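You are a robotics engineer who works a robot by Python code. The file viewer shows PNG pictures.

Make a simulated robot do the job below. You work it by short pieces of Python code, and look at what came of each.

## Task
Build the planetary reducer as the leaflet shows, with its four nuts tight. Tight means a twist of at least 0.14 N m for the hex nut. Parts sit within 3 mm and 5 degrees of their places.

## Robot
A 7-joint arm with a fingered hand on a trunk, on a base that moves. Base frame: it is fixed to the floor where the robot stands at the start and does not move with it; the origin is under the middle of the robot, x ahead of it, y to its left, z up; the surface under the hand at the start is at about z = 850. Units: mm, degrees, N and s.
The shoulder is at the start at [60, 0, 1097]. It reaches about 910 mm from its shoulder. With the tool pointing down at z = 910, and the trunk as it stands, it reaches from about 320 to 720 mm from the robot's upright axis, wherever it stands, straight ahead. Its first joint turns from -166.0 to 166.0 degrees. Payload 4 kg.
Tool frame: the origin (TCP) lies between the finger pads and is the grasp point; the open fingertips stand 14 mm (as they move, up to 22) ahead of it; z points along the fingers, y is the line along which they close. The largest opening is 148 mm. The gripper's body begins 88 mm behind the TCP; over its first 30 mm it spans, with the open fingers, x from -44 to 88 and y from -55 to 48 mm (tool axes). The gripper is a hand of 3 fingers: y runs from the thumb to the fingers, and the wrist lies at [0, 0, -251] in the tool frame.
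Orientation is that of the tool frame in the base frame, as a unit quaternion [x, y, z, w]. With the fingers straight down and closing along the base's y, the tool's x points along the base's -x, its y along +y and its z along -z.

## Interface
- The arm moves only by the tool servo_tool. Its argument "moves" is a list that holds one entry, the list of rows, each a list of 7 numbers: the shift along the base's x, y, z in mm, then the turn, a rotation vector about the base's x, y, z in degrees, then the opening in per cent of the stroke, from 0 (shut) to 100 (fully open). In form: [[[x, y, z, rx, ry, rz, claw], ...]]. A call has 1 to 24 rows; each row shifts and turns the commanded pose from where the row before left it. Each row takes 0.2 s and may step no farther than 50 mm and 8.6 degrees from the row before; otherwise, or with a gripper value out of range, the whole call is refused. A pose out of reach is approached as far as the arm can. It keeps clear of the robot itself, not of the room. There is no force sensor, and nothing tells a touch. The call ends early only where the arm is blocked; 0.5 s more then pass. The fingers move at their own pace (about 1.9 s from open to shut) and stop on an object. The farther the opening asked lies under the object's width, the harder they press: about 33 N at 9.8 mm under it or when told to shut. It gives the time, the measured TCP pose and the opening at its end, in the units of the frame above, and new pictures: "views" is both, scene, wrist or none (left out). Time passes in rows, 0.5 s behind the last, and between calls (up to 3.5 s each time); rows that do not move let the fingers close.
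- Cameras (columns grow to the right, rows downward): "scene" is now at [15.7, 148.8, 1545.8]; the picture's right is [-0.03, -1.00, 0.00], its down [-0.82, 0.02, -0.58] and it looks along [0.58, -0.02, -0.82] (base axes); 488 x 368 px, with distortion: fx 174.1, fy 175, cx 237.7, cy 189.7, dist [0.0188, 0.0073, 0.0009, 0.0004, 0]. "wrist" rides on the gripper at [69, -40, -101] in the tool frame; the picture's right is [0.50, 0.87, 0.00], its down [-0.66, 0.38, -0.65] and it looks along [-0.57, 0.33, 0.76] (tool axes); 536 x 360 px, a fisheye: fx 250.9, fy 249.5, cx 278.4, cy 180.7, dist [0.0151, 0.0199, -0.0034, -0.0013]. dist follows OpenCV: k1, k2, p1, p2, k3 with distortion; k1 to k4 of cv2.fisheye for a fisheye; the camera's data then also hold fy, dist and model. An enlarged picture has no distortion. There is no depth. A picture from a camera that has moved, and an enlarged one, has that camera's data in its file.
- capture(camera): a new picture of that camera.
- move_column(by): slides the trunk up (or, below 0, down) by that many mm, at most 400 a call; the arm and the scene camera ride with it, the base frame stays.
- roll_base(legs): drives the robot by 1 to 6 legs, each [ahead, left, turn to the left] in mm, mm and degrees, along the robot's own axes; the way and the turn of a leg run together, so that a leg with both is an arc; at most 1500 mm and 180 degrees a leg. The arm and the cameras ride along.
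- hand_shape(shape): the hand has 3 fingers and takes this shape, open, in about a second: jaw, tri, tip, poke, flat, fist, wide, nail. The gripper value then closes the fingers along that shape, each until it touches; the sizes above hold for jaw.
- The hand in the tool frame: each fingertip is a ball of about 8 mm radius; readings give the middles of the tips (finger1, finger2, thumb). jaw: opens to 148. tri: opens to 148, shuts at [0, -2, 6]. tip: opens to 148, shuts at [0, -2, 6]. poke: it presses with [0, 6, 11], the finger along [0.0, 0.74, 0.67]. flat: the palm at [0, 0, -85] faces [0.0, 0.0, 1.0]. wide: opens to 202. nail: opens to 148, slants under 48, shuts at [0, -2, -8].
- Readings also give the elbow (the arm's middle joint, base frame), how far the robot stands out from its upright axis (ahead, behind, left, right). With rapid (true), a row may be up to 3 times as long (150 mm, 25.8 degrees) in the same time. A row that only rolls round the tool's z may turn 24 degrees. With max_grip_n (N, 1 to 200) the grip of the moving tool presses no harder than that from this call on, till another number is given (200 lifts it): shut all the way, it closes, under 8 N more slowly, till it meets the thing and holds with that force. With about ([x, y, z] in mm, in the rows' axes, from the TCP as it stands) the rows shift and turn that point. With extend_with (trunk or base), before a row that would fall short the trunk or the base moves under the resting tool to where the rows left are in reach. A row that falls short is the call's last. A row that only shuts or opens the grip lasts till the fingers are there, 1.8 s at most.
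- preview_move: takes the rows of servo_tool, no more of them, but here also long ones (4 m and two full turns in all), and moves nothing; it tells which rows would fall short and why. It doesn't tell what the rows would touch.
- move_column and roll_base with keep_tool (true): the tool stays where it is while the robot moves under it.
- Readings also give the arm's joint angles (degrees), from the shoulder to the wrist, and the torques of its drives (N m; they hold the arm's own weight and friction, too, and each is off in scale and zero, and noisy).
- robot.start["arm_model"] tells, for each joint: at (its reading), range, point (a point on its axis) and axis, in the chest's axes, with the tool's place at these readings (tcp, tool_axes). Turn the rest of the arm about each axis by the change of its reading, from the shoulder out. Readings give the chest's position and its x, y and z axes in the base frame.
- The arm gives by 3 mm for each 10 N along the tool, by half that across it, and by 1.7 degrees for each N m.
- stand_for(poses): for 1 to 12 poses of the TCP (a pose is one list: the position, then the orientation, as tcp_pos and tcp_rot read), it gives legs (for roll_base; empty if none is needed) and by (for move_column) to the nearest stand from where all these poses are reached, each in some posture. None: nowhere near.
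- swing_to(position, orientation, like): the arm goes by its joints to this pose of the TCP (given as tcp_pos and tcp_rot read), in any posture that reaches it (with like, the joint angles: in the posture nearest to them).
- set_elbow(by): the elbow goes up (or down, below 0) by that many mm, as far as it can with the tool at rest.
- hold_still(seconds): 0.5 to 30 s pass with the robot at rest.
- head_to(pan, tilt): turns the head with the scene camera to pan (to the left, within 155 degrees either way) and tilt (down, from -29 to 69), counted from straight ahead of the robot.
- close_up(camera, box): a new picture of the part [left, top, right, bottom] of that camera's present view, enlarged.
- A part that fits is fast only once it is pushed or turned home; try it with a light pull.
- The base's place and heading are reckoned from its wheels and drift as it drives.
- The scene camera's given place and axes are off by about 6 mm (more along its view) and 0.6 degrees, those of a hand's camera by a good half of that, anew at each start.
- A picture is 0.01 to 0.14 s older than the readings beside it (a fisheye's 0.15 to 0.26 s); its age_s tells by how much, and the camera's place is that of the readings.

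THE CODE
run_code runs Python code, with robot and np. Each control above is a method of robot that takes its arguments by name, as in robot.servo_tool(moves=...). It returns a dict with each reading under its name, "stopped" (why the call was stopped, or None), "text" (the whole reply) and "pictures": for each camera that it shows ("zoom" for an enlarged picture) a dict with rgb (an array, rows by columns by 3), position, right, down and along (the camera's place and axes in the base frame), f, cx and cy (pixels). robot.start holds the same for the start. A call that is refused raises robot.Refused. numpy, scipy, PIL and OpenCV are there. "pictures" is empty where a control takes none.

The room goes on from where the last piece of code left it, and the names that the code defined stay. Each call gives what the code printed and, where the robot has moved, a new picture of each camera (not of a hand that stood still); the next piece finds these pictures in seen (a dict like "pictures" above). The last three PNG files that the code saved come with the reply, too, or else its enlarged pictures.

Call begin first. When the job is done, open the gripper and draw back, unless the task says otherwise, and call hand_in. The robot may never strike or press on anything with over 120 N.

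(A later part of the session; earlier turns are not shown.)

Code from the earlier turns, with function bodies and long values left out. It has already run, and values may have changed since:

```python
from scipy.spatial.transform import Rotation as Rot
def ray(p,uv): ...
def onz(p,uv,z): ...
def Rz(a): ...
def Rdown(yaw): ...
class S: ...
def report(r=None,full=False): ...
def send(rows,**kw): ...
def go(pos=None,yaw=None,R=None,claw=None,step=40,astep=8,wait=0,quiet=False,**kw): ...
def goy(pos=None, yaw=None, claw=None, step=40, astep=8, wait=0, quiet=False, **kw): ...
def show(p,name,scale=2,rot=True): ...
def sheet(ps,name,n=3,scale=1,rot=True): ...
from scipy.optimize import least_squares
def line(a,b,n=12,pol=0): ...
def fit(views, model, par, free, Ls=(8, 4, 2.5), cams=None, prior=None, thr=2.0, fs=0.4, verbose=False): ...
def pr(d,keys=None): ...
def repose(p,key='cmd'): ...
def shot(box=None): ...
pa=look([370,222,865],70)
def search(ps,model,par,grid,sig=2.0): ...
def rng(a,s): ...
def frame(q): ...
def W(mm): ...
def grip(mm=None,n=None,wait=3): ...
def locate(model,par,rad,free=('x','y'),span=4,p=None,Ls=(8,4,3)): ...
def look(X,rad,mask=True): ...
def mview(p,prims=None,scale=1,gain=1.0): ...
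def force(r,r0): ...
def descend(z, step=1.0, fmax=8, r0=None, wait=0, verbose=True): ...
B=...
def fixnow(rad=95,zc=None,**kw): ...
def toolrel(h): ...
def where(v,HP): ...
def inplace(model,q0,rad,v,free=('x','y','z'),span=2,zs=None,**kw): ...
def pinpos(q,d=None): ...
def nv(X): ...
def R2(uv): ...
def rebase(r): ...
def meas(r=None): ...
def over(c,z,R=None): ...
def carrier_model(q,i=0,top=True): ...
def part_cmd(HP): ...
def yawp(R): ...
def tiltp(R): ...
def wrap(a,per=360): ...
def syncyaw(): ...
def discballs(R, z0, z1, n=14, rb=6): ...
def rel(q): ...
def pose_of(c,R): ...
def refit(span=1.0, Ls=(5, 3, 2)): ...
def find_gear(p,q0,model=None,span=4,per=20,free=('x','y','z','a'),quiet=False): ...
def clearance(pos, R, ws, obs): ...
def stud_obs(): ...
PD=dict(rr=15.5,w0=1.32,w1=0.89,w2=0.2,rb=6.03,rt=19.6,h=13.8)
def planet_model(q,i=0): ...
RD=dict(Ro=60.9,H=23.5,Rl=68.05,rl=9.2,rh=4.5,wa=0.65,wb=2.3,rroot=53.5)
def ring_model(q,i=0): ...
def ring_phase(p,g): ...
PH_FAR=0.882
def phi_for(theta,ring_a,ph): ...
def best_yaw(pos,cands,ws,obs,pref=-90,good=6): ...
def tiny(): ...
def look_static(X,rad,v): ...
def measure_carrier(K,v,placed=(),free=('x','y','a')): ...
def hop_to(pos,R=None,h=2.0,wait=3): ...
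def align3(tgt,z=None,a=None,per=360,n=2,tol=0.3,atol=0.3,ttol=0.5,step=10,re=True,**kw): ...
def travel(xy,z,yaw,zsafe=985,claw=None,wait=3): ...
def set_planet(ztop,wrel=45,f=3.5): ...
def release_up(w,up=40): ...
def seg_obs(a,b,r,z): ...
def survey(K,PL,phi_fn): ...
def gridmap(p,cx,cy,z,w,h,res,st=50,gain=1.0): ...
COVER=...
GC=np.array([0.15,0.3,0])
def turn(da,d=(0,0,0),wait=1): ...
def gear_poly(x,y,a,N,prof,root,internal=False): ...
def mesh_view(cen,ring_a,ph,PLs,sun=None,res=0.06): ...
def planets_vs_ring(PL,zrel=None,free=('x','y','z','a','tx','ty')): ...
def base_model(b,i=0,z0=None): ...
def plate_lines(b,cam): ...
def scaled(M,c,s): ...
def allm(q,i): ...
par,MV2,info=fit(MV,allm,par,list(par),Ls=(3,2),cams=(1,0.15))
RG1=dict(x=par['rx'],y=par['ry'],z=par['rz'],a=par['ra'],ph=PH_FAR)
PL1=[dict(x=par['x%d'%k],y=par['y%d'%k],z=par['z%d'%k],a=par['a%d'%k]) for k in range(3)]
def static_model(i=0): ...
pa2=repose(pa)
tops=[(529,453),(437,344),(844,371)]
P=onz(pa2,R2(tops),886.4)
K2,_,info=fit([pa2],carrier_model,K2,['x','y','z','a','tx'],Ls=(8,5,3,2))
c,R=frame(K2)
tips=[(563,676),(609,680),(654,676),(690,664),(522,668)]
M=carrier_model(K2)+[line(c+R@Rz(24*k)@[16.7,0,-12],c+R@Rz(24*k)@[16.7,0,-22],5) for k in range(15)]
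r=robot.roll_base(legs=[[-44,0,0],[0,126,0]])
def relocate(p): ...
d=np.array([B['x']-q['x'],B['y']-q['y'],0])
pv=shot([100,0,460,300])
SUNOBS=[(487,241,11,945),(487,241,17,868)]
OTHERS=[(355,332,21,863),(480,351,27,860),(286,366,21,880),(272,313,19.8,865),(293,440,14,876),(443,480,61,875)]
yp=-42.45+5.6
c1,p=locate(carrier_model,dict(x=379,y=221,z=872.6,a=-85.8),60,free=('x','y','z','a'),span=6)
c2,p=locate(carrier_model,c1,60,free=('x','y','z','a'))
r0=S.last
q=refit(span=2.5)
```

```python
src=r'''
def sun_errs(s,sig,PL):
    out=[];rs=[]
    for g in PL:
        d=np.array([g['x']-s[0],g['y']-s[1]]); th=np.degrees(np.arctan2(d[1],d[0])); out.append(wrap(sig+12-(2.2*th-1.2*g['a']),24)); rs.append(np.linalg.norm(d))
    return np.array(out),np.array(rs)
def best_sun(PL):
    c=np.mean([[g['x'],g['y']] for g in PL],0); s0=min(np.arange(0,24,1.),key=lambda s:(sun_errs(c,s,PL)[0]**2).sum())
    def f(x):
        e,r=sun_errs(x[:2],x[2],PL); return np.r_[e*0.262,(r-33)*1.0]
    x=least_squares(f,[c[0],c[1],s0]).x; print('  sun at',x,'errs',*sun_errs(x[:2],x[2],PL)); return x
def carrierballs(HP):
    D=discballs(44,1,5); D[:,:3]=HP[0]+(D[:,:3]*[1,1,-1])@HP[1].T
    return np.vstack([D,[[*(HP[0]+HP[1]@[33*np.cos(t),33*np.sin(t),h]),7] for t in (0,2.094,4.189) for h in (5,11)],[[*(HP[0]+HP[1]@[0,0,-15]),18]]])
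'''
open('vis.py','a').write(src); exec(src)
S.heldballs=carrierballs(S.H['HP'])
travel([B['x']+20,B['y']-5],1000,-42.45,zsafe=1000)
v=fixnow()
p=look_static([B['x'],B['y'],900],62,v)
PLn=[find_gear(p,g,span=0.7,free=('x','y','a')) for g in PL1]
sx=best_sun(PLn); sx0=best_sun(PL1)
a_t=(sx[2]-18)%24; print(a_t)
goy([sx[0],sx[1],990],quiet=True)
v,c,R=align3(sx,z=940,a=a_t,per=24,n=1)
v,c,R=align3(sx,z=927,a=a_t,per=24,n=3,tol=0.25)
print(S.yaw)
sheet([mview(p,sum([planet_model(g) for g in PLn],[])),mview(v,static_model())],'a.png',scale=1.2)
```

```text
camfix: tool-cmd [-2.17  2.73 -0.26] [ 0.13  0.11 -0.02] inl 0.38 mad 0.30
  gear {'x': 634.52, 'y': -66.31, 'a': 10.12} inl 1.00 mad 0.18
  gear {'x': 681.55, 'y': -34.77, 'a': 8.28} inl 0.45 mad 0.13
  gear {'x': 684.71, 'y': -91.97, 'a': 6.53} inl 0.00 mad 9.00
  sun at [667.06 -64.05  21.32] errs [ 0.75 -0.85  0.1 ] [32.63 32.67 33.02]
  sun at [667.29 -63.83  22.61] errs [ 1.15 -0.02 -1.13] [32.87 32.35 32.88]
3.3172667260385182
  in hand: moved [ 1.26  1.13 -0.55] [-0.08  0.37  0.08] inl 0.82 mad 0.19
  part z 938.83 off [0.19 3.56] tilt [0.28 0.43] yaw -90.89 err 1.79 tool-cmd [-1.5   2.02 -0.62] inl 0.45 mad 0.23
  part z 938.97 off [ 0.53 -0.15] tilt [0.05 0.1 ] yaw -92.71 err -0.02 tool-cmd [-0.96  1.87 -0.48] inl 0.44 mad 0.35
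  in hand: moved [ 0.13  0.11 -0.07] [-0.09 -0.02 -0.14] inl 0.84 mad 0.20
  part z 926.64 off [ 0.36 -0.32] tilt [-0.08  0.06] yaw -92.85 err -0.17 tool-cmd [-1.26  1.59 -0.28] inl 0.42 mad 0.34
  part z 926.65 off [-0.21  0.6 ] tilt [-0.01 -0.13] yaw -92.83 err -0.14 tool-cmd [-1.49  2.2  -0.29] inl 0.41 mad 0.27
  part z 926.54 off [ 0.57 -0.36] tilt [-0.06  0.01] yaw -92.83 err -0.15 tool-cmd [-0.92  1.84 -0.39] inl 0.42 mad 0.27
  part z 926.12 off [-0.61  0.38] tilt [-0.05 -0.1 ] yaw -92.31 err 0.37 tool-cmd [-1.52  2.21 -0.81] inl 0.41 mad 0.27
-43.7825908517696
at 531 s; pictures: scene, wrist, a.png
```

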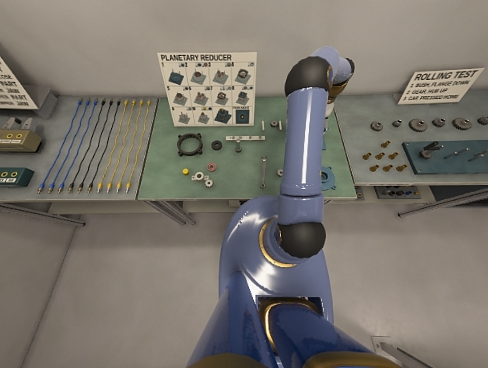

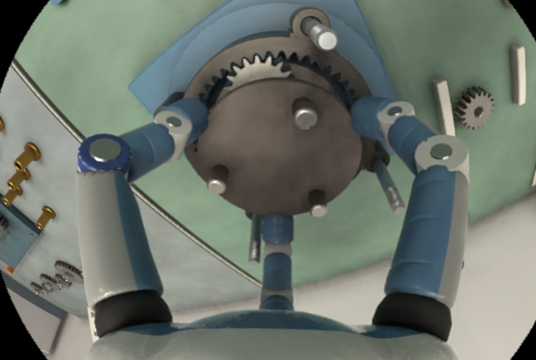

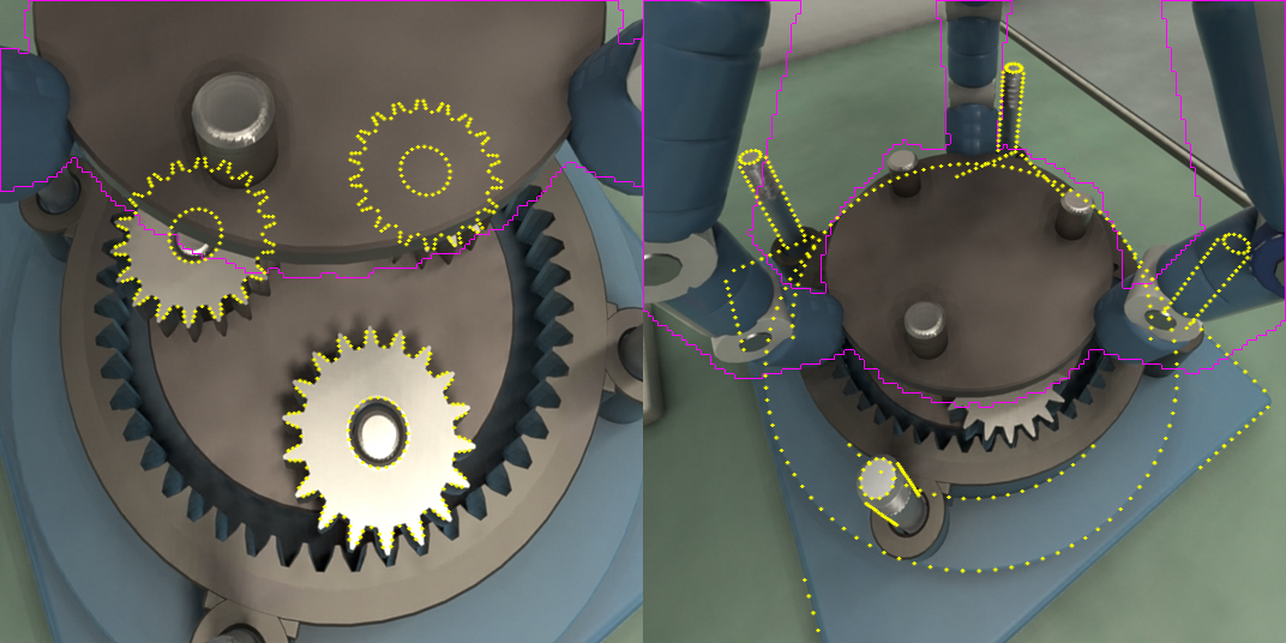

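```python
src=r'''
def align3(tgt,z=None,a=None,per=360,n=2,tol=0.3,atol=0.3,ttol=0.5,step=10,re=True,**kw):
    H=S.H
    if z is not None:
        c,R=part_cmd(H['HP']); go(S.pos+[0,0,z-c[2]],step=step,wait=3,quiet=True)
    for k in range(n+1):
        if re and k==0 or re=='all': refit()
        HP=H['HP']; v=fixnow(quiet=True,**kw); c,R=where(v,HP); e=np.asarray(tgt)[:2]-c[:2]; t=tiltp(R); ea=0 if a is None else wrap(a-yawp(R),per)
        print('  part z %.2f'%c[2],'off',-e,'tilt',t,'yaw %.2f err %.2f'%(yawp(R),-ea),'tool-cmd',v['tool'][0]-S.pos,'inl %.2f mad %.2f'%v['q_'])
        if (np.linalg.norm(e)<tol and abs(ea)<atol and np.linalg.norm(t)<ttol) or k==n: break
        if np.linalg.norm(e)>6 or np.linalg.norm(t)>6: raise RuntimeError('large offset')
        if np.linalg.norm(t)<ttol*0.6: t=t*0
        ne=np.linalg.norm(e); e=e*max(0.5,1-0.35/max(ne,1e-6))
        cc,Rc=part_cmd(HP); Rn=Rot.from_rotvec([-t[0],-t[1],ea],degrees=True).as_matrix()@Rc@HP[1].T
        hop_to(cc+[e[0],e[1],0]-Rn@HP[0],Rn)
    syncyaw(); S.v=v; return v,c,R
'''
open('vis.py','a').write(src); exec(src)
sx=sx0; a_t=(sx[2]-18)%24
v,c,R=align3(sx,a=a_t,per=24,n=3,tol=0.3,atol=0.4)
r0=S.last
hit=descend(S.pos[2]-10.5,1.2,3.5,r0=r0)
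go(wait=2,quiet=True)
v,c,R=align3(sx,a=a_t,per=24,n=0); tiny()
```

```text
in hand: moved [ 0. -0. -0.] [-0.   -0.01 -0.01] inl 0.85 mad 0.20
  part z 926.13 off [-0.82  0.16] tilt [-0.05 -0.11] yaw -92.32 err -0.93 tool-cmd [-1.52  2.21 -0.8 ] inl 0.42 mad 0.24
  part z 926.31 off [0.18 0.22] tilt [-0.1  -0.01] yaw -91.49 err -0.10 tool-cmd [-0.99  2.37 -0.61] inl 0.43 mad 0.26
   z 928.9 err [-1.    0.16  0.44] F [-0.1  0.   0.7] w 79.4
   z 927.7 err [-0.9   0.36 -0.26] F [-0.5  0.   1. ] w 79.4
   z 926.5 err [0.2  0.26 0.24] F [-0.8  0.1  3.7] w 79.4
  in hand: moved [0.28 0.38 0.4 ] [ 0.06  0.16 -0.17] inl 0.83 mad 0.22
  part z 923.86 off [0.05 0.35] tilt [0.01 0.07] yaw -91.66 err -0.27 tool-cmd [-1.41  2.12  0.14] inl 0.44 mad 0.25
at 535 s; pictures: scene, wrist, z.png
```

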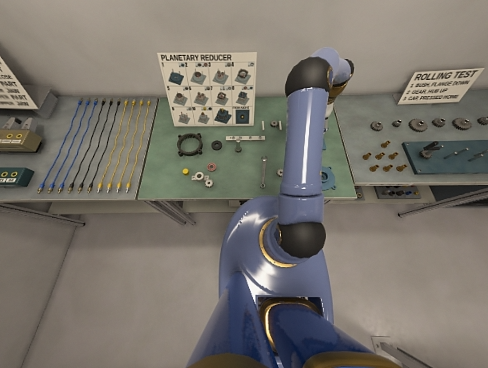

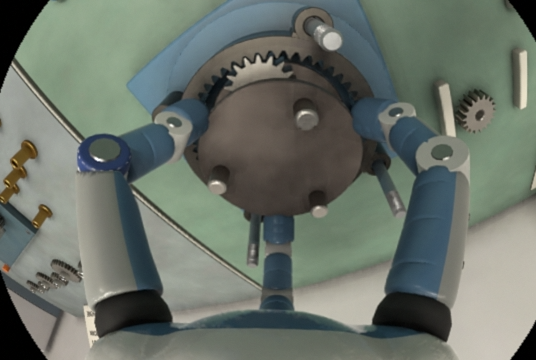

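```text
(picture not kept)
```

```python
def wiggle(seq,r0,fdrop=1.8):
    for da,dx,dy in seq:
        turn(da,(dx,dy,0),wait=1); F=force(S.last,r0); print('  ',da,dx,dy,'F',np.round(F,1),'err',meas()[0]-S.pos)
        if F[2]<fdrop: return True
    return False
ok=wiggle([(1.5,0,0),(1.5,0,0),(-2,0,0),(-2,0,0),(-1,0,0)],r0)
hit=descend(S.pos[2]-2.4,1.2,3.5,r0=r0)
go(wait=2,quiet=True)
v,c,R=align3(sx,a=a_t,per=24,n=0)
p=look_static([634.5,-66.3,902],26,v); g=find_gear(p,dict(PL1[0],tx=0,ty=0),span=0.7,free=('x','y','a','tx','ty'))
show(mview(p,planet_model(g),gain=1.3),'a.png',1)
```

```text
1.5 0 0 F [-0.1 -0.2  2.3] err [0.44 0.31 0.24]
   1.5 0 0 F [0.1 0.2 0.9] err [-0.71 -0.43  0.34]
   z 925.3 err [-0.91  0.77  1.04] F [-0.2 -0.1  0.6] w 79.4
   z 924.1 err [-0.41  0.77 -0.46] F [-0.1  0.   0.5] w 79.4
  in hand: moved [-0.1   0.09 -0.22] [-0.11  0.03  0.38] inl 0.83 mad 0.21
  part z 920.71 off [0.42 0.3 ] tilt [-0.11  0.14] yaw -88.31 err 3.08 tool-cmd [-0.94  1.98 -0.4 ] inl 0.47 mad 0.24
  gear {'x': 634.72, 'y': -66.56, 'a': 9.92, 'tx': 1.21, 'ty': -2.2} inl 0.27 mad 0.25
at 538 s; pictures: scene, wrist, a.png
```

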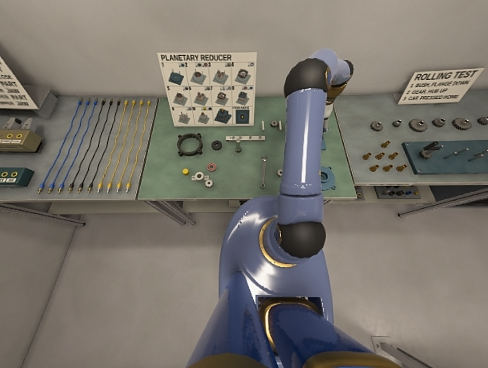

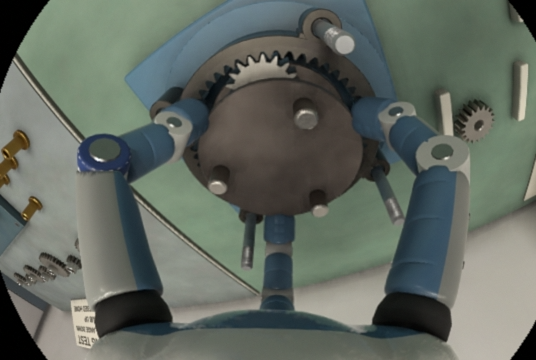

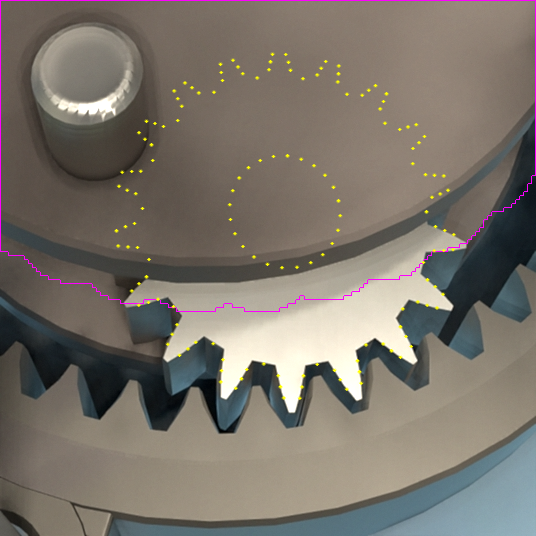

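```python
hit=descend(915,1.2,3.5,r0=r0)
if hit: go(S.pos+[0,0,0.8],quiet=True)
grip(94); go(S.pos+[0,0,12],step=6,quiet=True); go(S.pos+[0,0,50],step=15,quiet=True); S.heldballs=None
goy([B['x']-15,B['y']+3,1000],yaw=-42.45,claw=100,wait=6,quiet=True)
v=fixnow()
K2,p=inplace(carrier_model,dict(x=B['x'],y=B['y'],z=910,a=-88.3,tx=0,ty=0),58,v,free=('x','y','z','a','tx','ty'),zs=rng(6,1))
show(mview(p,carrier_model(K2),gain=1.3),'a.png',1)
```

```text
z 922.9 err [ 0.29  0.87 -2.06] F [-0.6  0.2  1.2] w 79.4
   z 921.7 err [ 0.29 -0.03 -0.96] F [ 0.1 -0.1  0.3] w 79.4
   z 920.5 err [-0.31  0.17 -0.56] F [-0.5 -0.   0.7] w 79.4
   z 919.3 err [-0.71  1.37 -0.06] F [-0.2 -0.1  1.1] w 79.4
   z 918.1 err [-1.11  1.27  0.94] F [0.4 0.  4.6] w 79.4
  grip w 97.0 [[49.8, 27.2, 5.7], [-47.4, 27.8, 5.7], [0.1, -54.1, 5.4]] stop None
  camfix: tool-cmd [-1.93  1.43 -0.72] [-0.24  0.09  0.02] inl 0.86 mad 0.22
  locate {'x': 667.44, 'y': -63.57, 'z': 910.0, 'a': -87.99, 'tx': 0.04, 'ty': -0.02} inl 0.82 mad 0.26
at 547 s; pictures: scene, wrist, a.png
```

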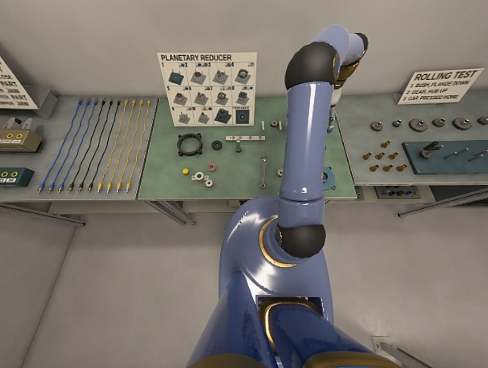

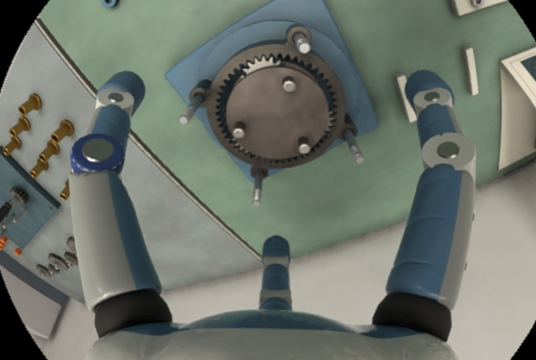

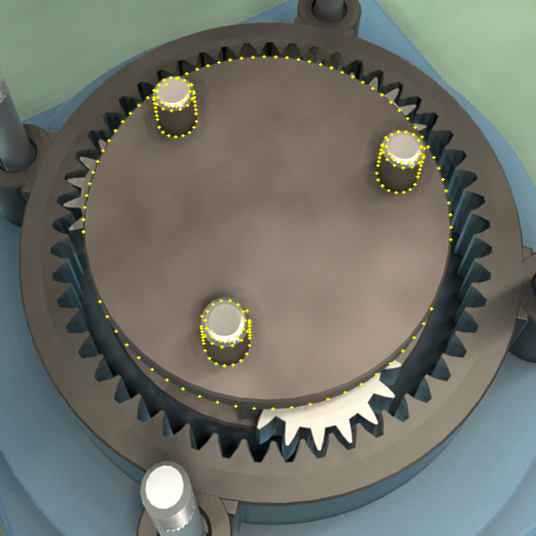

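```python
K2.update(tx=0,ty=0)
S.pos=S.pos+[-1.3,1.5,-0.4]; S.off=S.off+[-1.0,1.0,0]
travel([420,460],965,-12.45,zsafe=1020,claw=100)
p=look([443,478,865],85)
G2=search(p,lambda q,i:ring_model(q)[:-1],dict(x=441,y=476,z=874.3,a=-15,ph=0),dict(x=rng(8,2),y=rng(8,2),a=rng(6,1.5)),3.0)
G2,_,info=fit([p],lambda q,i:ring_model(q)[:-1],G2,['x','y','z','a'],Ls=(8,5,3)); pr(G2)
G2=ring_phase(p,G2)
for k in range(4):
    ra=B['a']-45+90*k; print(ra,phi_for(K2['a'],ra,G2['ph']))
show(mview(p,ring_model(G2),gain=1.6),'a.png',1.3)
```

```text
{'x': 440.08, 'y': 479.63, 'z': 873.48, 'a': -20.67, 'ph': 0.0}
{'x': 440.06, 'y': 479.62, 'z': 873.74, 'a': -20.65, 'ph': 6.2}
[0.9166666666666666] [0.2377640300300024]
-27.45 11.124365028567695
62.55 6.124365028567695
152.55 1.1243650285678086
242.55 16.124365028567695
at 553 s; pictures: scene, wrist, a.png
```

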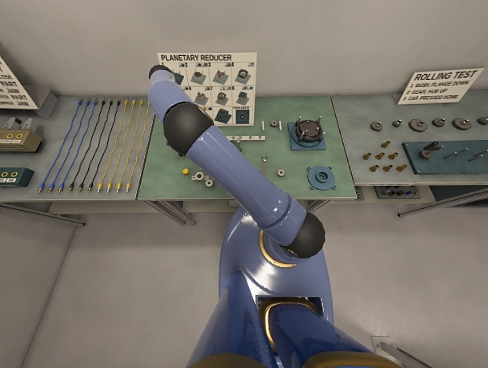

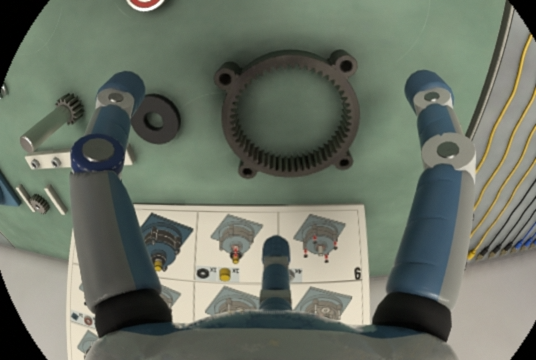

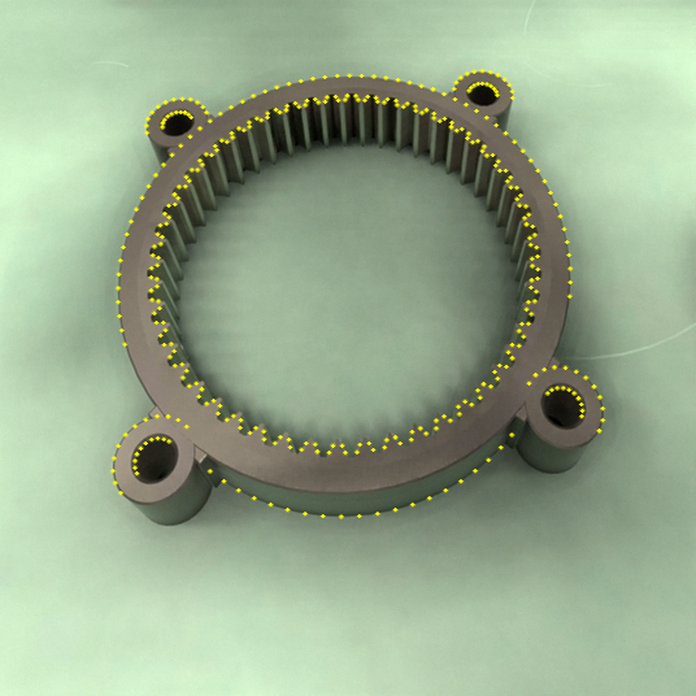

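```python
src=r'''
def pick_planet(xy,obs,pref=-90,wopen=54,zsafe=1000,dz=2.4):
    y0=best_yaw([xy[0],xy[1],864.4+dz],np.arange(-200,41,10.),[wopen],obs,pref)
    travel(xy,918,y0,claw=W(wopen),wait=3,zsafe=zsafe)
    p=look([xy[0],xy[1],862],42); g=find_gear(p,dict(x=xy[0],y=xy[1],z=864.4,a=0),span=10)
    assert g['inl']>0.5
    y=best_yaw([g['x'],g['y'],864.4+dz],g['a']%20+np.arange(-220,41,20.),[38,wopen],obs,y0)
    goy(over(g,905,Rdown(y)),yaw=y,quiet=True); goy(over(g,884),step=10,wait=3,quiet=True)
    p=look([g['x'],g['y'],862],30); g2=find_gear(p,g,span=2); assert g2['inl']>0.45
    y=y+wrap(g2['a']-y,20); zg=g2['z']+dz
    assert abs(g2['z']-864.2)<4
    goy(over(g2,zg+6,Rdown(y)),yaw=y,step=8,quiet=True); r0=S.last
    if descend(zg,2,4,verbose=False): print('  touched at',S.pos[2]); go(S.pos+[0,0,1.5],quiet=True)
    grip(None,12); go(S.pos+[0,0,8],step=4,quiet=True); go(S.pos+[0,0,25],step=12,wait=3,quiet=True)
    S.H=dict(model=planet_model,rad=30,free=('x','y','z','a','tx','ty'),HP=(np.array([GC[0],GC[1],dz]),S.R.T@Rz(g2['a'])))
    p=look(S.pos,30); q=find_gear(p,pose_of(*part_cmd(S.H['HP'])),span=2); S.H['HP']=toolrel(rel(dict(q,tx=0,ty=0)))
    q=refit(); print('  rel',S.H['HP'][0],'tilt',round(q['tx'],2),round(q['ty'],2),'a-yaw',round(wrap(q['a']-S.yaw,20),2))
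    S.heldballs=discballs(20,4,14)
def place_planet(K,k,PL,phi_fn,pref=-80,wrel=44):
    PIN=pinpos(K); zt=K['z']+14.0; phi=phi_fn(K)
    obs=stud_obs()+S.more_obs+[(g['x'],g['y'],19.8,zt) for g in PL]+[(P[0],P[1],5,zt) for j,P in enumerate(PIN) if j!=k]
    dy=wrap(yawp(part_cmd(S.H['HP'])[1])-S.yaw,20)
    y=best_yaw([*PIN[k][:2],zt+2.4],(phi-dy)%20+np.arange(-220,41,20.),[36,wrel+1],obs,pref,good=4)
    travel(PIN[k],max(zt+48,975),y,zsafe=1000)
    v=fixnow(quiet=True)
    c,R=where(v,S.H['HP']); go(S.pos+np.r_[PIN[k][:2]-c[:2],0],quiet=True)
    v,c,R=align3(PIN[k],z=zt+16.8,a=phi,per=20,n=4,tol=0.3,atol=0.5)
    assert np.linalg.norm(c[:2]-PIN[k][:2])<0.8
    hit,gap=set_planet(zt+0.7-(c[2]-part_cmd(S.H['HP'])[0][2]))
    if gap>3.5: raise RuntimeError('planet stuck %.1f high'%gap)
    if hit: go(S.pos+[0,0,1.0],quiet=True)
    send([[0]*7]*3,max_grip_n=3)
    release_up(wrel,985-S.pos[2]); goy([K['x']-15*np.cos(np.radians(S.yaw+30)),K['y']-15*np.sin(np.radians(S.yaw+30)),1005],claw=100,wait=7,quiet=True,max_grip_n=15)
    return survey(K,PL+[dict(x=PIN[k][0],y=PIN[k][1],z=zt,a=phi)],phi_fn)
def survey(K,PL,phi_fn):
    v=fixnow(quiet=True); p=look_static([K['x'],K['y'],K['z']+10],62,v); out=[]
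    for g in PL: out.append(find_gear(p,dict(x=g['x'],y=g['y'],z=K['z']+14,a=g['a']),span=1.4))
    if len(out)==3:
        c=np.mean([[g['x'],g['y']] for g in out],0); K=dict(K,x=c[0],y=c[1]); K['a']+=np.mean([wrap(np.degrees(np.arctan2(g['y']-c[1],g['x']-c[0]))-K['a'],120) for g in out]); print('  carrier',c,K['a'])
    else: K=measure_carrier(K,v,out)
    print('  want %.2f'%phi_fn(K),'have',[round(float(g['a']%20),2) for g in out],'tops',[round(float(g['z']),1) for g in out])
    print('  errs vs centred ring',[round(float(wrap(g['a']-phi_fn(dict(a=np.degrees(np.arctan2(g['y']-B['y'],g['x']-B['x'])))),20)),2) for g in out])
    show(mview(p,sum([planet_model(g) for g in out],[])),'a.png',1); return K,out
'''
open('vis.py','a').write(src); exec(src)
PH2=-0.882; RING2_A=152.55
phi2=lambda K: phi_for(K['a'],RING2_A,PH2)
pick_planet([422,15],COVER+seg_obs((325,78),(470,108),14,856),pref=-60)
K2,PL2=place_planet(K2,0,[],phi2)
```

```text
yaw -60.0 clearance 20.3
  gear {'x': 420.95, 'y': 11.89, 'z': 862.84, 'a': 3.98} inl 1.00 mad 0.15
  yaw -56.0 clearance 22.4
  gear {'x': 420.63, 'y': 11.61, 'z': 862.51, 'a': 3.97} inl 1.00 mad 0.17
  grip w 35.2 [[22.0, 11.7, 4.2], [-20.5, 12.5, 5.8], [-0.9, -25.0, 5.2]] stop None
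  gear {'x': 420.5, 'y': 10.85, 'z': 896.02, 'a': 3.97} inl 0.75 mad 0.21
  in hand: moved [-0.09  0.04  0.15] [-0.18  0.33 -0.1 ] inl 0.75 mad 0.16
  rel [-0.33 -0.28  1.74] tilt -0.18 0.33 a-yaw -0.09
  yaw -78.9 clearance 6.9
  in hand: moved [ 0.75 -0.01  0.16] [-0.09  0.79 -0.17] inl 0.77 mad 0.19
  part z 940.96 off [-0.38 -0.53] tilt [-0.26  1.11] yaw -19.29 err -0.34 tool-cmd [-0.42  0.63 -0.01] inl 0.45 mad 0.27
  part z 941.12 off [ 0.89 -0.61] tilt [0.04 0.23] yaw -19.08 err -0.13 tool-cmd [0.66 0.29 0.15] inl 0.42 mad 0.31
  part z 940.83 off [-0.23  0.45] tilt [0.03 0.18] yaw -18.76 err 0.19 tool-cmd [ 0.14  0.94 -0.13] inl 0.44 mad 0.32
  part z 940.98 off [-0.33  0.29] tilt [0.02 0.19] yaw -18.74 err 0.21 tool-cmd [-0.08  1.    0.01] inl 0.45 mad 0.35
  part z 941.05 off [0.23 0.42] tilt [0.04 0.15] yaw -19.28 err -0.33 tool-cmd [0.31 1.27 0.08] inl 0.44 mad 0.25
  hit False planet top (cmd) 924.1 F [-0.24 -0.71  0.34]
  grip w 44.2 [[25.4, 14.7, 5.8], [-26.3, 15.9, 6.3], [-0.4, -29.1, 6.0]] stop None
  gear {'x': 667.72, 'y': -96.44, 'z': 922.8, 'a': 0.82} inl 1.00 mad 0.19
  carrier {'x': 666.89, 'y': -62.99, 'a': -89.41} inl 0.59
  want 3.65 have [0.82] tops [922.8]
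  errs vs centred ring [-2.37]
at 592 s; pictures: scene, wrist, a.png
```

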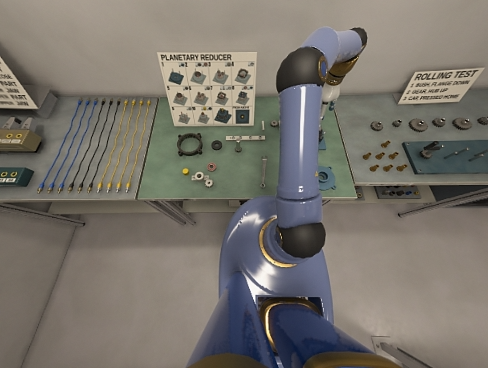

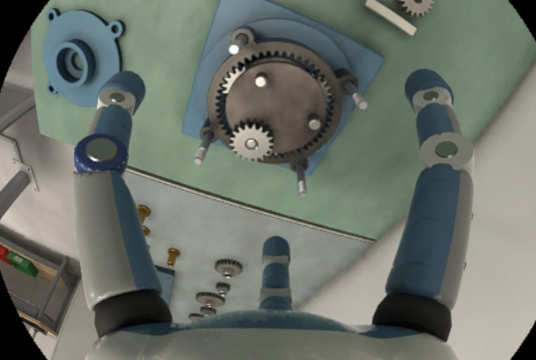

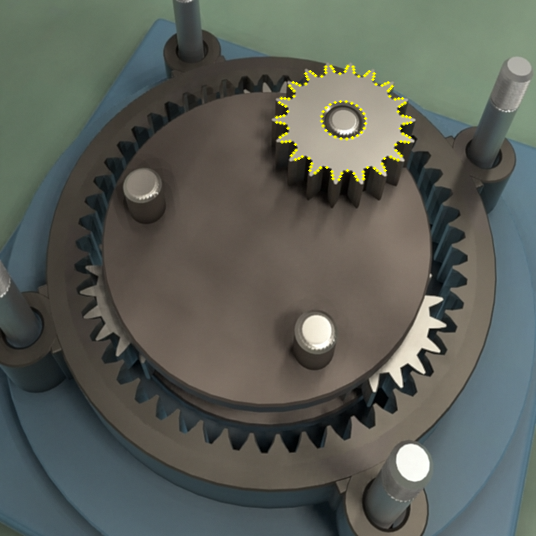

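```python
HOLD=[(286,366,22,880)]+seg_obs((287,330),(306,336),9,858)+seg_obs((290,338),(304,343),9,858)+seg_obs((270,390),(288,396),9,858)+[(297,335,6,861)]
pick_planet([271.5,312.5],HOLD+[(355,332,21,863)],pref=-60,wopen=50)
K2.update(x=667.0,y=-63.3)
ph_now=PL2[0]['a']
K2,PL2=place_planet(K2,1,PL2,lambda K: ph_now)
print([round(float(wrap(g['a']-phi2(dict(a=np.degrees(np.arctan2(g['y']-B['y'],g['x']-B['x'])))),20)),2) for g in PL2])
```

```text
yaw -30.0 clearance 4.6
  gear {'x': 271.06, 'y': 313.3, 'z': 861.96, 'a': 7.81} inl 0.97 mad 0.13
  yaw -32.2 clearance 2.9
  gear {'x': 271.09, 'y': 312.54, 'z': 862.42, 'a': 7.88} inl 0.98 mad 0.17
  grip w 34.4 [[20.9, 12.3, 4.0], [-20.8, 12.3, 6.1], [-0.5, -24.2, 5.2]] stop None
  gear {'x': 271.43, 'y': 312.06, 'z': 895.95, 'a': 7.93} inl 0.65 mad 0.30
  in hand: moved [ 0.04  0.04 -0.04] [ 0.63 -0.01  0.22] inl 0.67 mad 0.14
  rel [-0.41  0.14  1.91] tilt 0.63 -0.01 a-yaw 0.27
  yaw -119.5 clearance 2.8
  in hand: moved [-0.2   0.15 -0.09] [-0.21  0.23 -0.15] inl 0.73 mad 0.22
  part z 940.47 off [-0.35  0.22] tilt [-0.15 -0.17] yaw -79.69 err -0.51 tool-cmd [-0.09  0.74 -0.25] inl 0.57 mad 0.27
  part z 940.53 off [0.14 0.6 ] tilt [-0.17 -0.18] yaw -79.20 err -0.02 tool-cmd [ 0.23  1.23 -0.19] inl 0.58 mad 0.27
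  part z 940.75 off [ 0.1  -0.11] tilt [-0.13 -0.19] yaw -79.18 err -0.00 tool-cmd [0.25 0.82 0.03] inl 0.58 mad 0.30
  hit False planet top (cmd) 924.2 F [-0.66 -0.19 -0.04]
  grip w 42.1 [[24.5, 15.1, 5.7], [-26.2, 14.6, 5.9], [0.8, -30.0, 5.5]] stop None
  gear {'x': 667.81, 'y': -96.74, 'z': 922.72, 'a': 1.14} inl 1.00 mad 0.21
  gear {'x': 695.97, 'y': -46.49, 'z': 922.75, 'a': 0.05} inl 1.00 mad 0.21
  carrier {'x': 667.33, 'y': -63.08, 'a': -89.0} inl 0.42
  want 0.82 have [1.14, 0.05] tops [922.7, 922.8]
  errs vs centred ring [0.32, -0.77]
[-1.76, -0.99]
at 629 s; pictures: scene, wrist, a.png
```

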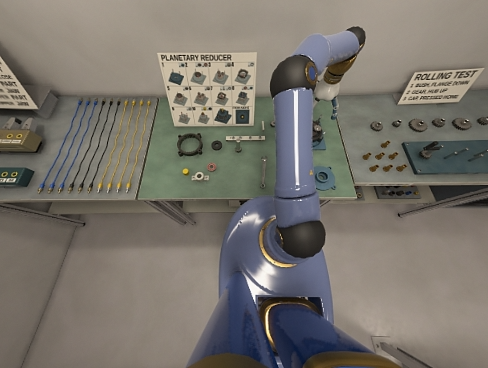

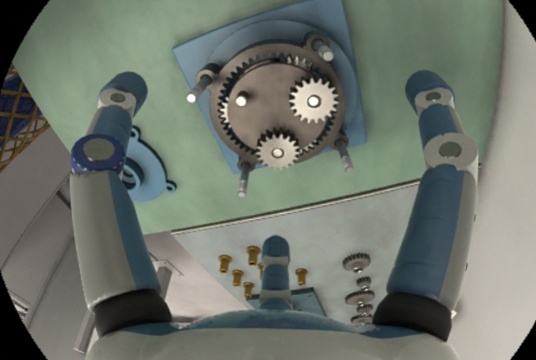

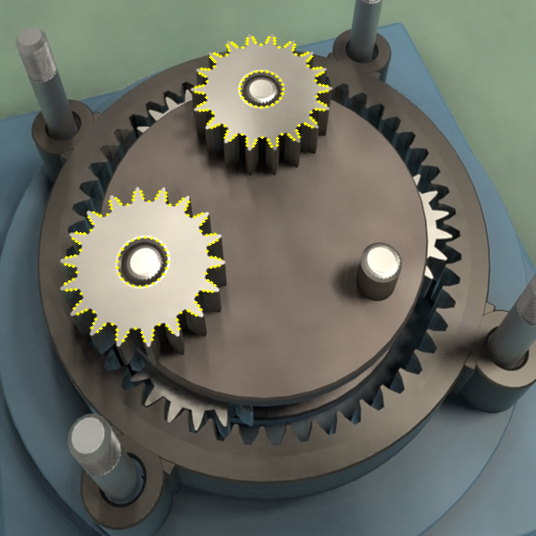

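```python
travel([685,105],930,-42.45,zsafe=1005,claw=W(50))
pA_=look([697,100,860],50); gA=find_gear(pA_,dict(x=697,y=110,z=864.4,a=0),span=4)
goy([690,125,930],yaw=-110,wait=3,quiet=True)
pB_=look([697,100,860],50); gB=find_gear(pB_,dict(x=697,y=110,z=864.4,a=0),span=4)
oa=gridmap(pA_,gA['x'],gA['y'],gA['z'],110,110,0.2,10); ob=gridmap(pB_,gB['x'],gB['y'],gB['z'],110,110,0.2,10)
sheet([oa,ob],'a.png',rot=False)
```

```text
gear {'x': 696.6, 'y': 107.8, 'z': 862.31, 'a': -0.84} inl 1.00 mad 0.15
  gear {'x': 694.93, 'y': 107.51, 'z': 862.68, 'a': -0.87} inl 1.00 mad 0.18
at 636 s; pictures: scene, wrist, a.png
```

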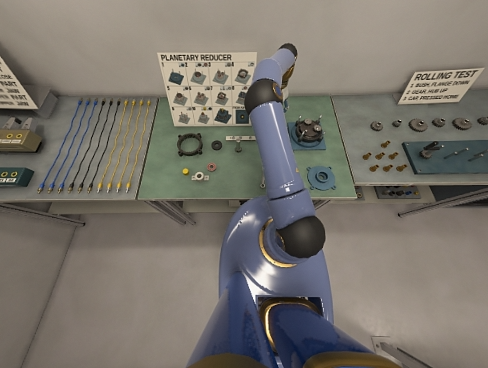

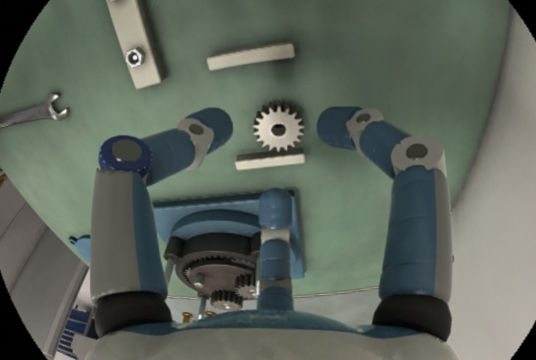

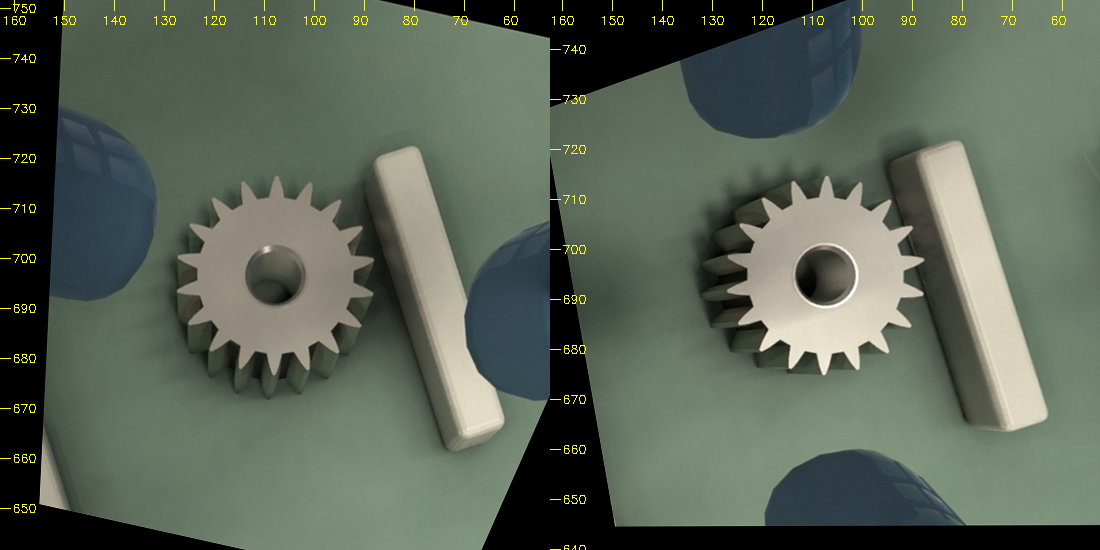

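```python
goy([696,107.7,930],yaw=-46,claw=W(46),wait=3,quiet=True)
goy([696,107.7,886],step=12,wait=3,quiet=True)
p=look([696,107.7,862],30); g2=find_gear(p,gA,span=2); assert g2['inl']>0.45
zg=g2['z']+3.0
goy(over(g2,zg+12),step=8,wait=2,quiet=True); r0=S.last
hit=descend(zg,2,3)
assert not hit
grip(None,12); go(S.pos+[0,0,8],step=4,quiet=True); go(S.pos+[0,0,25],step=12,wait=3,quiet=True)
S.H=dict(model=planet_model,rad=30,free=('x','y','z','a','tx','ty'),HP=(np.array([GC[0],GC[1],2.6]),S.R.T@Rz(g2['a'])))
p=look(S.pos,30); q=find_gear(p,pose_of(*part_cmd(S.H['HP'])),span=2); S.H['HP']=toolrel(rel(dict(q,tx=0,ty=0)))
q=refit(); print('  rel',S.H['HP'][0],'tilt',round(q['tx'],2),round(q['ty'],2),'a-yaw',round(wrap(q['a']-S.yaw,20),2))
S.heldballs=discballs(20,4,14)
show(mview(S.H['p'],planet_model(q)),'a.png',1)
```

```text
gear {'x': 695.47, 'y': 108.28, 'z': 863.26, 'a': -0.69} inl 0.99 mad 0.18
   z 876.3 err [-0.85  0.48  1.34] F [-0.1 -0.1 -0.2] w 46.0
   z 874.3 err [ 0.05  0.98 -0.26] F [ 0.1 -0.1  0.1] w 46.0
   z 872.3 err [ 1.65 -0.42 -0.26] F [0.  0.1 0.2] w 46.0
   z 870.3 err [-0.75  0.48 -1.06] F [ 0.  -0.3  0.3] w 46.0
   z 868.3 err [ 0.55  0.18 -0.46] F [0.  0.  0.4] w 46.0
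   z 866.3 err [ 1.05  0.58 -0.16] F [ 0.  -0.1  0.1] w 46.0
  grip w 33.6 [[21.4, 12.9, 4.8], [-20.6, 11.7, 5.1], [-0.4, -24.3, 5.1]] stop None
  gear {'x': 695.88, 'y': 107.68, 'z': 896.44, 'a': 12.94} inl 0.65 mad 0.40
  in hand: moved [ 0.21 -0.04 -0.27] [ 0.39 -0.92  0.24] inl 0.69 mad 0.14
  rel [-0.75  0.3   3.09] tilt 0.39 -0.92 a-yaw -0.82
at 647 s; pictures: scene, wrist, a.png
```

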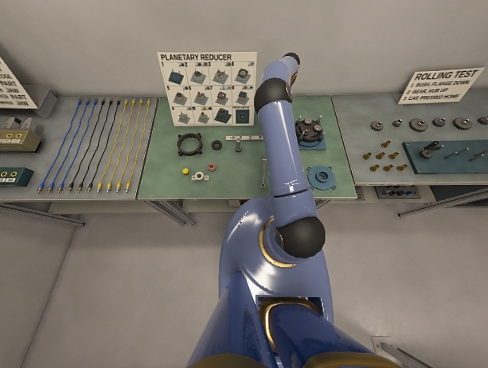

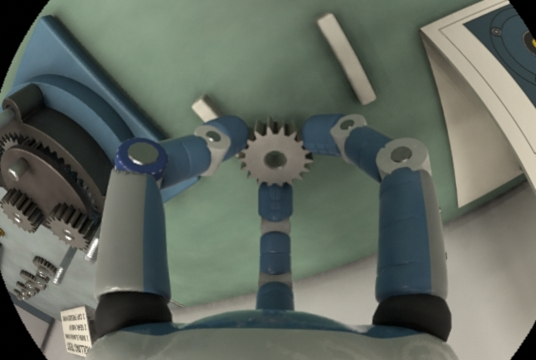

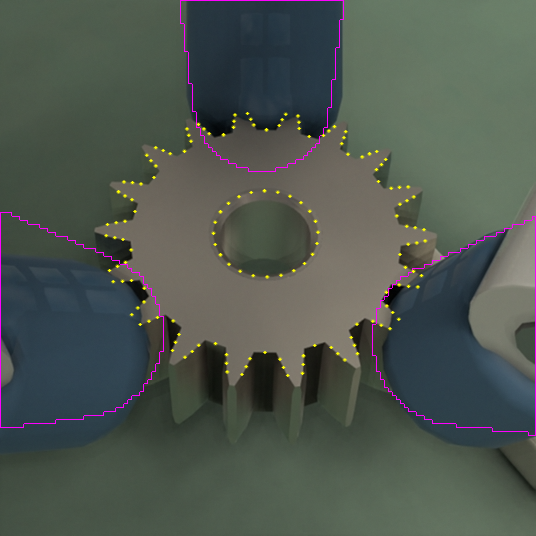

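```python
K2['z']=909.0
P=pinpos(K2)[2]; th=np.degrees(np.arctan2(P[1]-B['y'],P[0]-B['x'])); ph3=phi2(dict(a=th))-0.5; print(P,th,ph3)
K2,PL2=place_planet(K2,2,PL2,lambda K: ph3)
print([round(float(wrap(g['a']-phi2(dict(a=np.degrees(np.arctan2(g['y']-B['y'],g['x']-B['x'])))),20)),2) for g in PL2])
```

```text
[638.47 -47.08 909.  ] 148.90329963691815 6.23661733231674
  yaw -52.9 clearance 0.0
  in hand: moved [-0.33 -0.34  0.1 ] [-0.   -0.34 -0.31] inl 0.71 mad 0.19
  part z 939.76 off [ 0.72 -0.11] tilt [ 0.16 -1.41] yaw 5.99 err -0.24 tool-cmd [ 0.93  0.83 -0.14] inl 0.44 mad 0.22
  part z 939.52 off [-0.35 -0.43] tilt [-0.26  0.05] yaw 5.97 err -0.27 tool-cmd [ 0.24  0.46 -0.38] inl 0.43 mad 0.24
  part z 939.51 off [-0.2  -0.22] tilt [-0.23  0.04] yaw 5.96 err -0.28 tool-cmd [ 0.21  0.45 -0.4 ] inl 0.40 mad 0.22
  part z 939.74 off [-0.02  0.27] tilt [0.17 0.22] yaw 6.50 err 0.27 tool-cmd [ 0.29  0.81 -0.16] inl 0.46 mad 0.24
  hit False planet top (cmd) 923.4 F [-0.1  -0.23  0.5 ]
  grip w 42.7 [[25.9, 14.4, 6.4], [-26.8, 14.9, 5.9], [-0.3, -30.1, 6.5]] stop None
  gear {'x': 667.44, 'y': -96.04, 'z': 922.93, 'a': 0.64} inl 1.00 mad 0.18
  gear {'x': 696.07, 'y': -46.14, 'z': 922.89, 'a': -0.43} inl 1.00 mad 0.17
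  gear {'x': 638.52, 'y': -46.58, 'z': 922.39, 'a': 6.97} inl 1.00 mad 0.16
  carrier [667.34 -62.92] -89.6943190289491
  want 6.24 have [0.64, 19.57, 6.97] tops [922.9, 922.9, 922.4]
  errs vs centred ring [-5.6, -6.67, 0.74]
[-3.45, -0.74, -1.16]
at 670 s; pictures: scene, wrist, a.png
```

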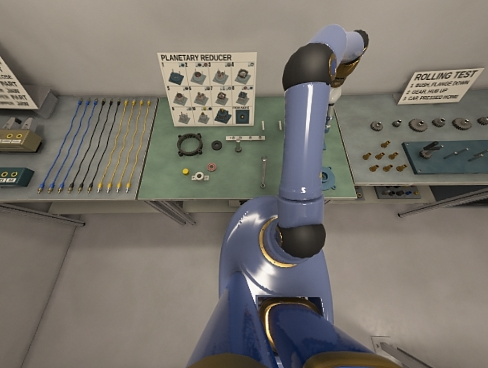

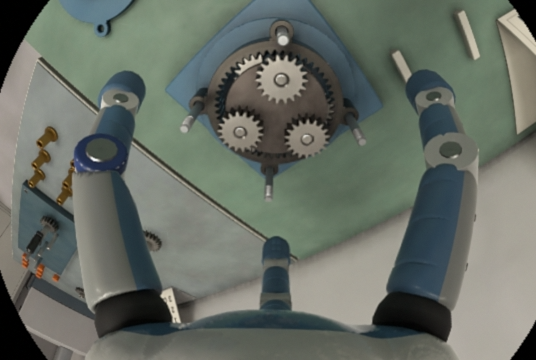

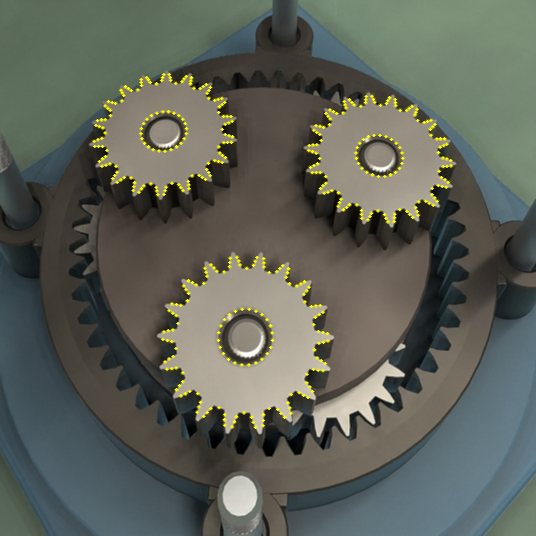

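```python
src=r'''
def adjust_planet(K,PL,k,xy,phi,pref=-80,n=3,tol=0.3):
    g=PL[k]; zt=923.0
    obs=stud_obs()+[(h['x'],h['y'],19.8,zt) for j,h in enumerate(PL) if j!=k]
    mid=g['a']+wrap(phi-g['a'],20)/2
    y=best_yaw([g['x'],g['y'],zt+4],mid%20+np.arange(-220,41,20.),[36,46],obs,pref,good=3)
    travel([g['x'],g['y']],975,y,zsafe=1000,claw=W(45)); S.heldballs=None
    goy([g['x'],g['y'],zt+24],step=15,wait=3,quiet=True)
    v=fixnow(); t,R=v['tool']; e=np.array([g['x'],g['y']])-(t+R@GC)[:2]; dz=t[2]-S.pos[2]
    go(S.pos+[e[0],e[1],-10],wait=1,quiet=True); r0=S.last
    if descend(zt+3.6-dz,2.5,3,r0=r0,verbose=False): raise RuntimeError('touched at %.1f'%S.pos[2])
    grip(None,7); go(wait=2,quiet=True)
    S.H=dict(model=planet_model,rad=30,free=('x','y','z','a','tx','ty'),HP=(np.array([GC[0],GC[1],3.6]),S.R.T@Rz(y)))
    p=look(S.pos,30); q=find_gear(p,pose_of(*part_cmd(S.H['HP'])),span=2); S.H['HP']=toolrel(rel(dict(q,tx=0,ty=0))); S.heldballs=discballs(20,4,14)
    for i in range(n+1):
        refit(); v=fixnow(quiet=True); c,R=where(v,S.H['HP']); e=np.asarray(xy)-c[:2]; ea=wrap(phi-yawp(R),20); print('  planet z %.1f'%c[2],'off',-e,'phase err %.2f'%-ea,'F',np.round(force(S.last,r0),1))
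        if (np.linalg.norm(e)<tol and abs(ea)<0.5) or i==n: break
        turn(ea,(e[0],e[1],0),wait=3)
    send([[0]*7]*3,max_grip_n=3); syncyaw()
    release_up(44,985-S.pos[2]); goy([K['x']-15*np.cos(np.radians(S.yaw+30)),K['y']-15*np.sin(np.radians(S.yaw+30)),1005],claw=100,wait=7,quiet=True,max_grip_n=15)
    PL=list(PL); PL[k]=dict(g,x=xy[0],y=xy[1],a=phi)
    return survey(K,PL,phi2)
'''
open('vis.py','a').write(src); exec(src)
GC=np.array([-0.3,0.1,0])
K2,PL2=adjust_planet(K2,PL2,2,[638.1,-47.5],1.4,pref=-53)
```

```text
yaw -55.8 clearance 1.8
  camfix: tool-cmd [ 0.34  1.35 -0.38] [-0.15 -0.02 -0.05] inl 0.48 mad 0.18
  grip w 33.8 [[22.3, 11.9, 6.2], [-21.5, 11.3, 5.7], [-0.6, -24.0, 6.0]] stop None
  gear {'x': 638.39, 'y': -47.93, 'z': 923.34, 'a': -55.4} inl 0.75 mad 0.24
  in hand: moved [ 0.09 -0.09 -0.24] [-0.28 -0.04 -0.1 ] inl 0.75 mad 0.22
  planet z 923.0 off [0.81 0.61] phase err 3.02 F [ 0.1  0.1 -1. ]
  in hand: moved [0.02 0.22 0.26] [ 0.3  -0.02  0.26] inl 0.77 mad 0.20
  planet z 922.7 off [0.33 0.04] phase err 0.27 F [ 0.7  1.1 -0.5]
  in hand: moved [-0.04 -0.03 -0.1 ] [-0.18  0.06 -0.08] inl 0.72 mad 0.19
  planet z 923.0 off [0.43 0.08] phase err -0.31 F [ 0.2  0.4 -1.9]
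  in hand: moved [ 0.14 -0.16  0.  ] [ 0.05 -0.01 -0.26] inl 0.75 mad 0.20
  planet z 922.6 off [-0.42 -0.32] phase err -0.07 F [ 0.6  0.1 -1.9]
  grip w 43.6 [[26.0, 14.8, 5.3], [-25.4, 15.0, 6.0], [-0.8, -30.4, 6.0]] stop None
  gear {'x': 667.77, 'y': -96.46, 'z': 922.71, 'a': 1.9} inl 1.00 mad 0.19
  gear {'x': 695.24, 'y': -45.92, 'z': 922.74, 'a': 0.8} inl 1.00 mad 0.17
  gear {'x': 637.37, 'y': -47.94, 'z': 922.3, 'a': 1.67} inl 1.00 mad 0.16
  carrier [666.79 -63.44] -88.1514573861129
  want 1.34 have [1.9, 0.8, 1.67] tops [922.7, 922.7, 922.3]
  errs vs centred ring [-1.11, 2.48, -1.06]
at 689 s; pictures: scene, wrist, a.png
```

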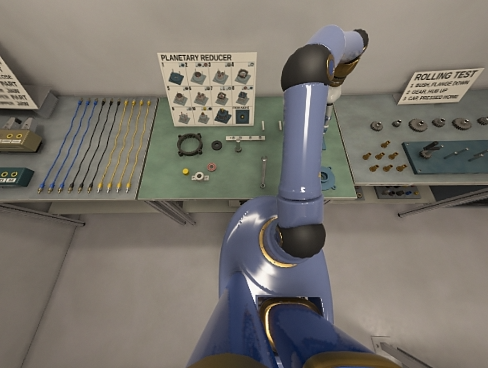

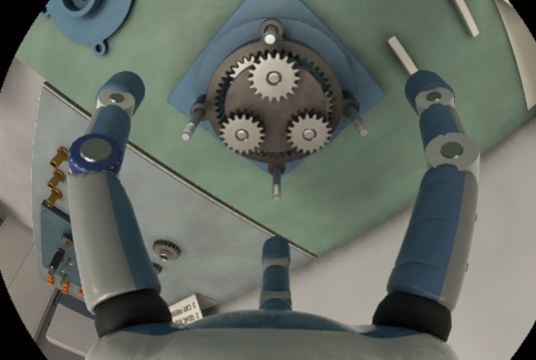

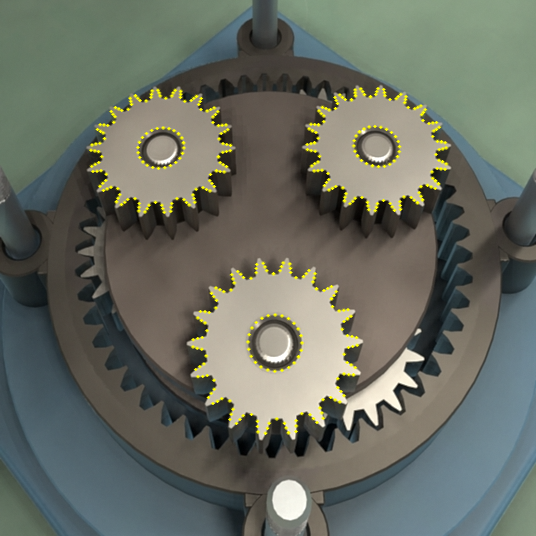

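```python
K2,PL2=adjust_planet(K2,PL2,0,[668.25,-97.75],1.4,pref=-80,n=2,tol=0.35)
```

```text
yaw -118.4 clearance 3.3
  camfix: tool-cmd [-0.25 -0.28 -0.44] [ 0.17 -0.05 -0.02] inl 0.43 mad 0.23
  grip w 32.6 [[22.4, 13.8, 5.4], [-21.8, 12.6, 6.1], [-0.3, -24.3, 5.7]] stop None
  gear {'x': 668.06, 'y': -96.86, 'z': 922.72, 'a': -118.48} inl 0.76 mad 0.20
  in hand: moved [-0.02 -0.14 -0.25] [-0.21  0.01 -0.01] inl 0.77 mad 0.19
  planet z 922.8 off [0.78 0.99] phase err 0.09 F [ 0.2 -0.3  0.1]
  in hand: moved [0.04 0.01 0.06] [ 0.02  0.02 -0.02] inl 0.77 mad 0.19
  planet z 922.7 off [0.02 0.78] phase err 0.08 F [ 0.6 -0.1  0.3]
  in hand: moved [0.09 0.41 0.18] [ 0.02 -0.07  0.12] inl 0.78 mad 0.20
  planet z 922.8 off [-0.21  0.39] phase err 0.19 F [1.6 0.8 0.4]
  grip w 44.2 [[26.3, 13.7, 6.4], [-26.4, 16.2, 6.0], [0.1, -29.8, 6.2]] stop None
  gear {'x': 668.01, 'y': -97.48, 'z': 922.53, 'a': 2.68} inl 1.00 mad 0.20
  gear {'x': 695.03, 'y': -46.07, 'z': 922.45, 'a': 1.46} inl 1.00 mad 0.19
  gear {'x': 637.05, 'y': -48.72, 'z': 922.42, 'a': 2.36} inl 1.00 mad 0.20
  carrier [666.7  -64.09] -87.56565119226879
  want 0.26 have [2.68, 1.46, 2.36] tops [922.5, 922.4, 922.4]
  errs vs centred ring [0.37, 3.11, 2.22]
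at 706 s; pictures: scene, wrist, a.png
```

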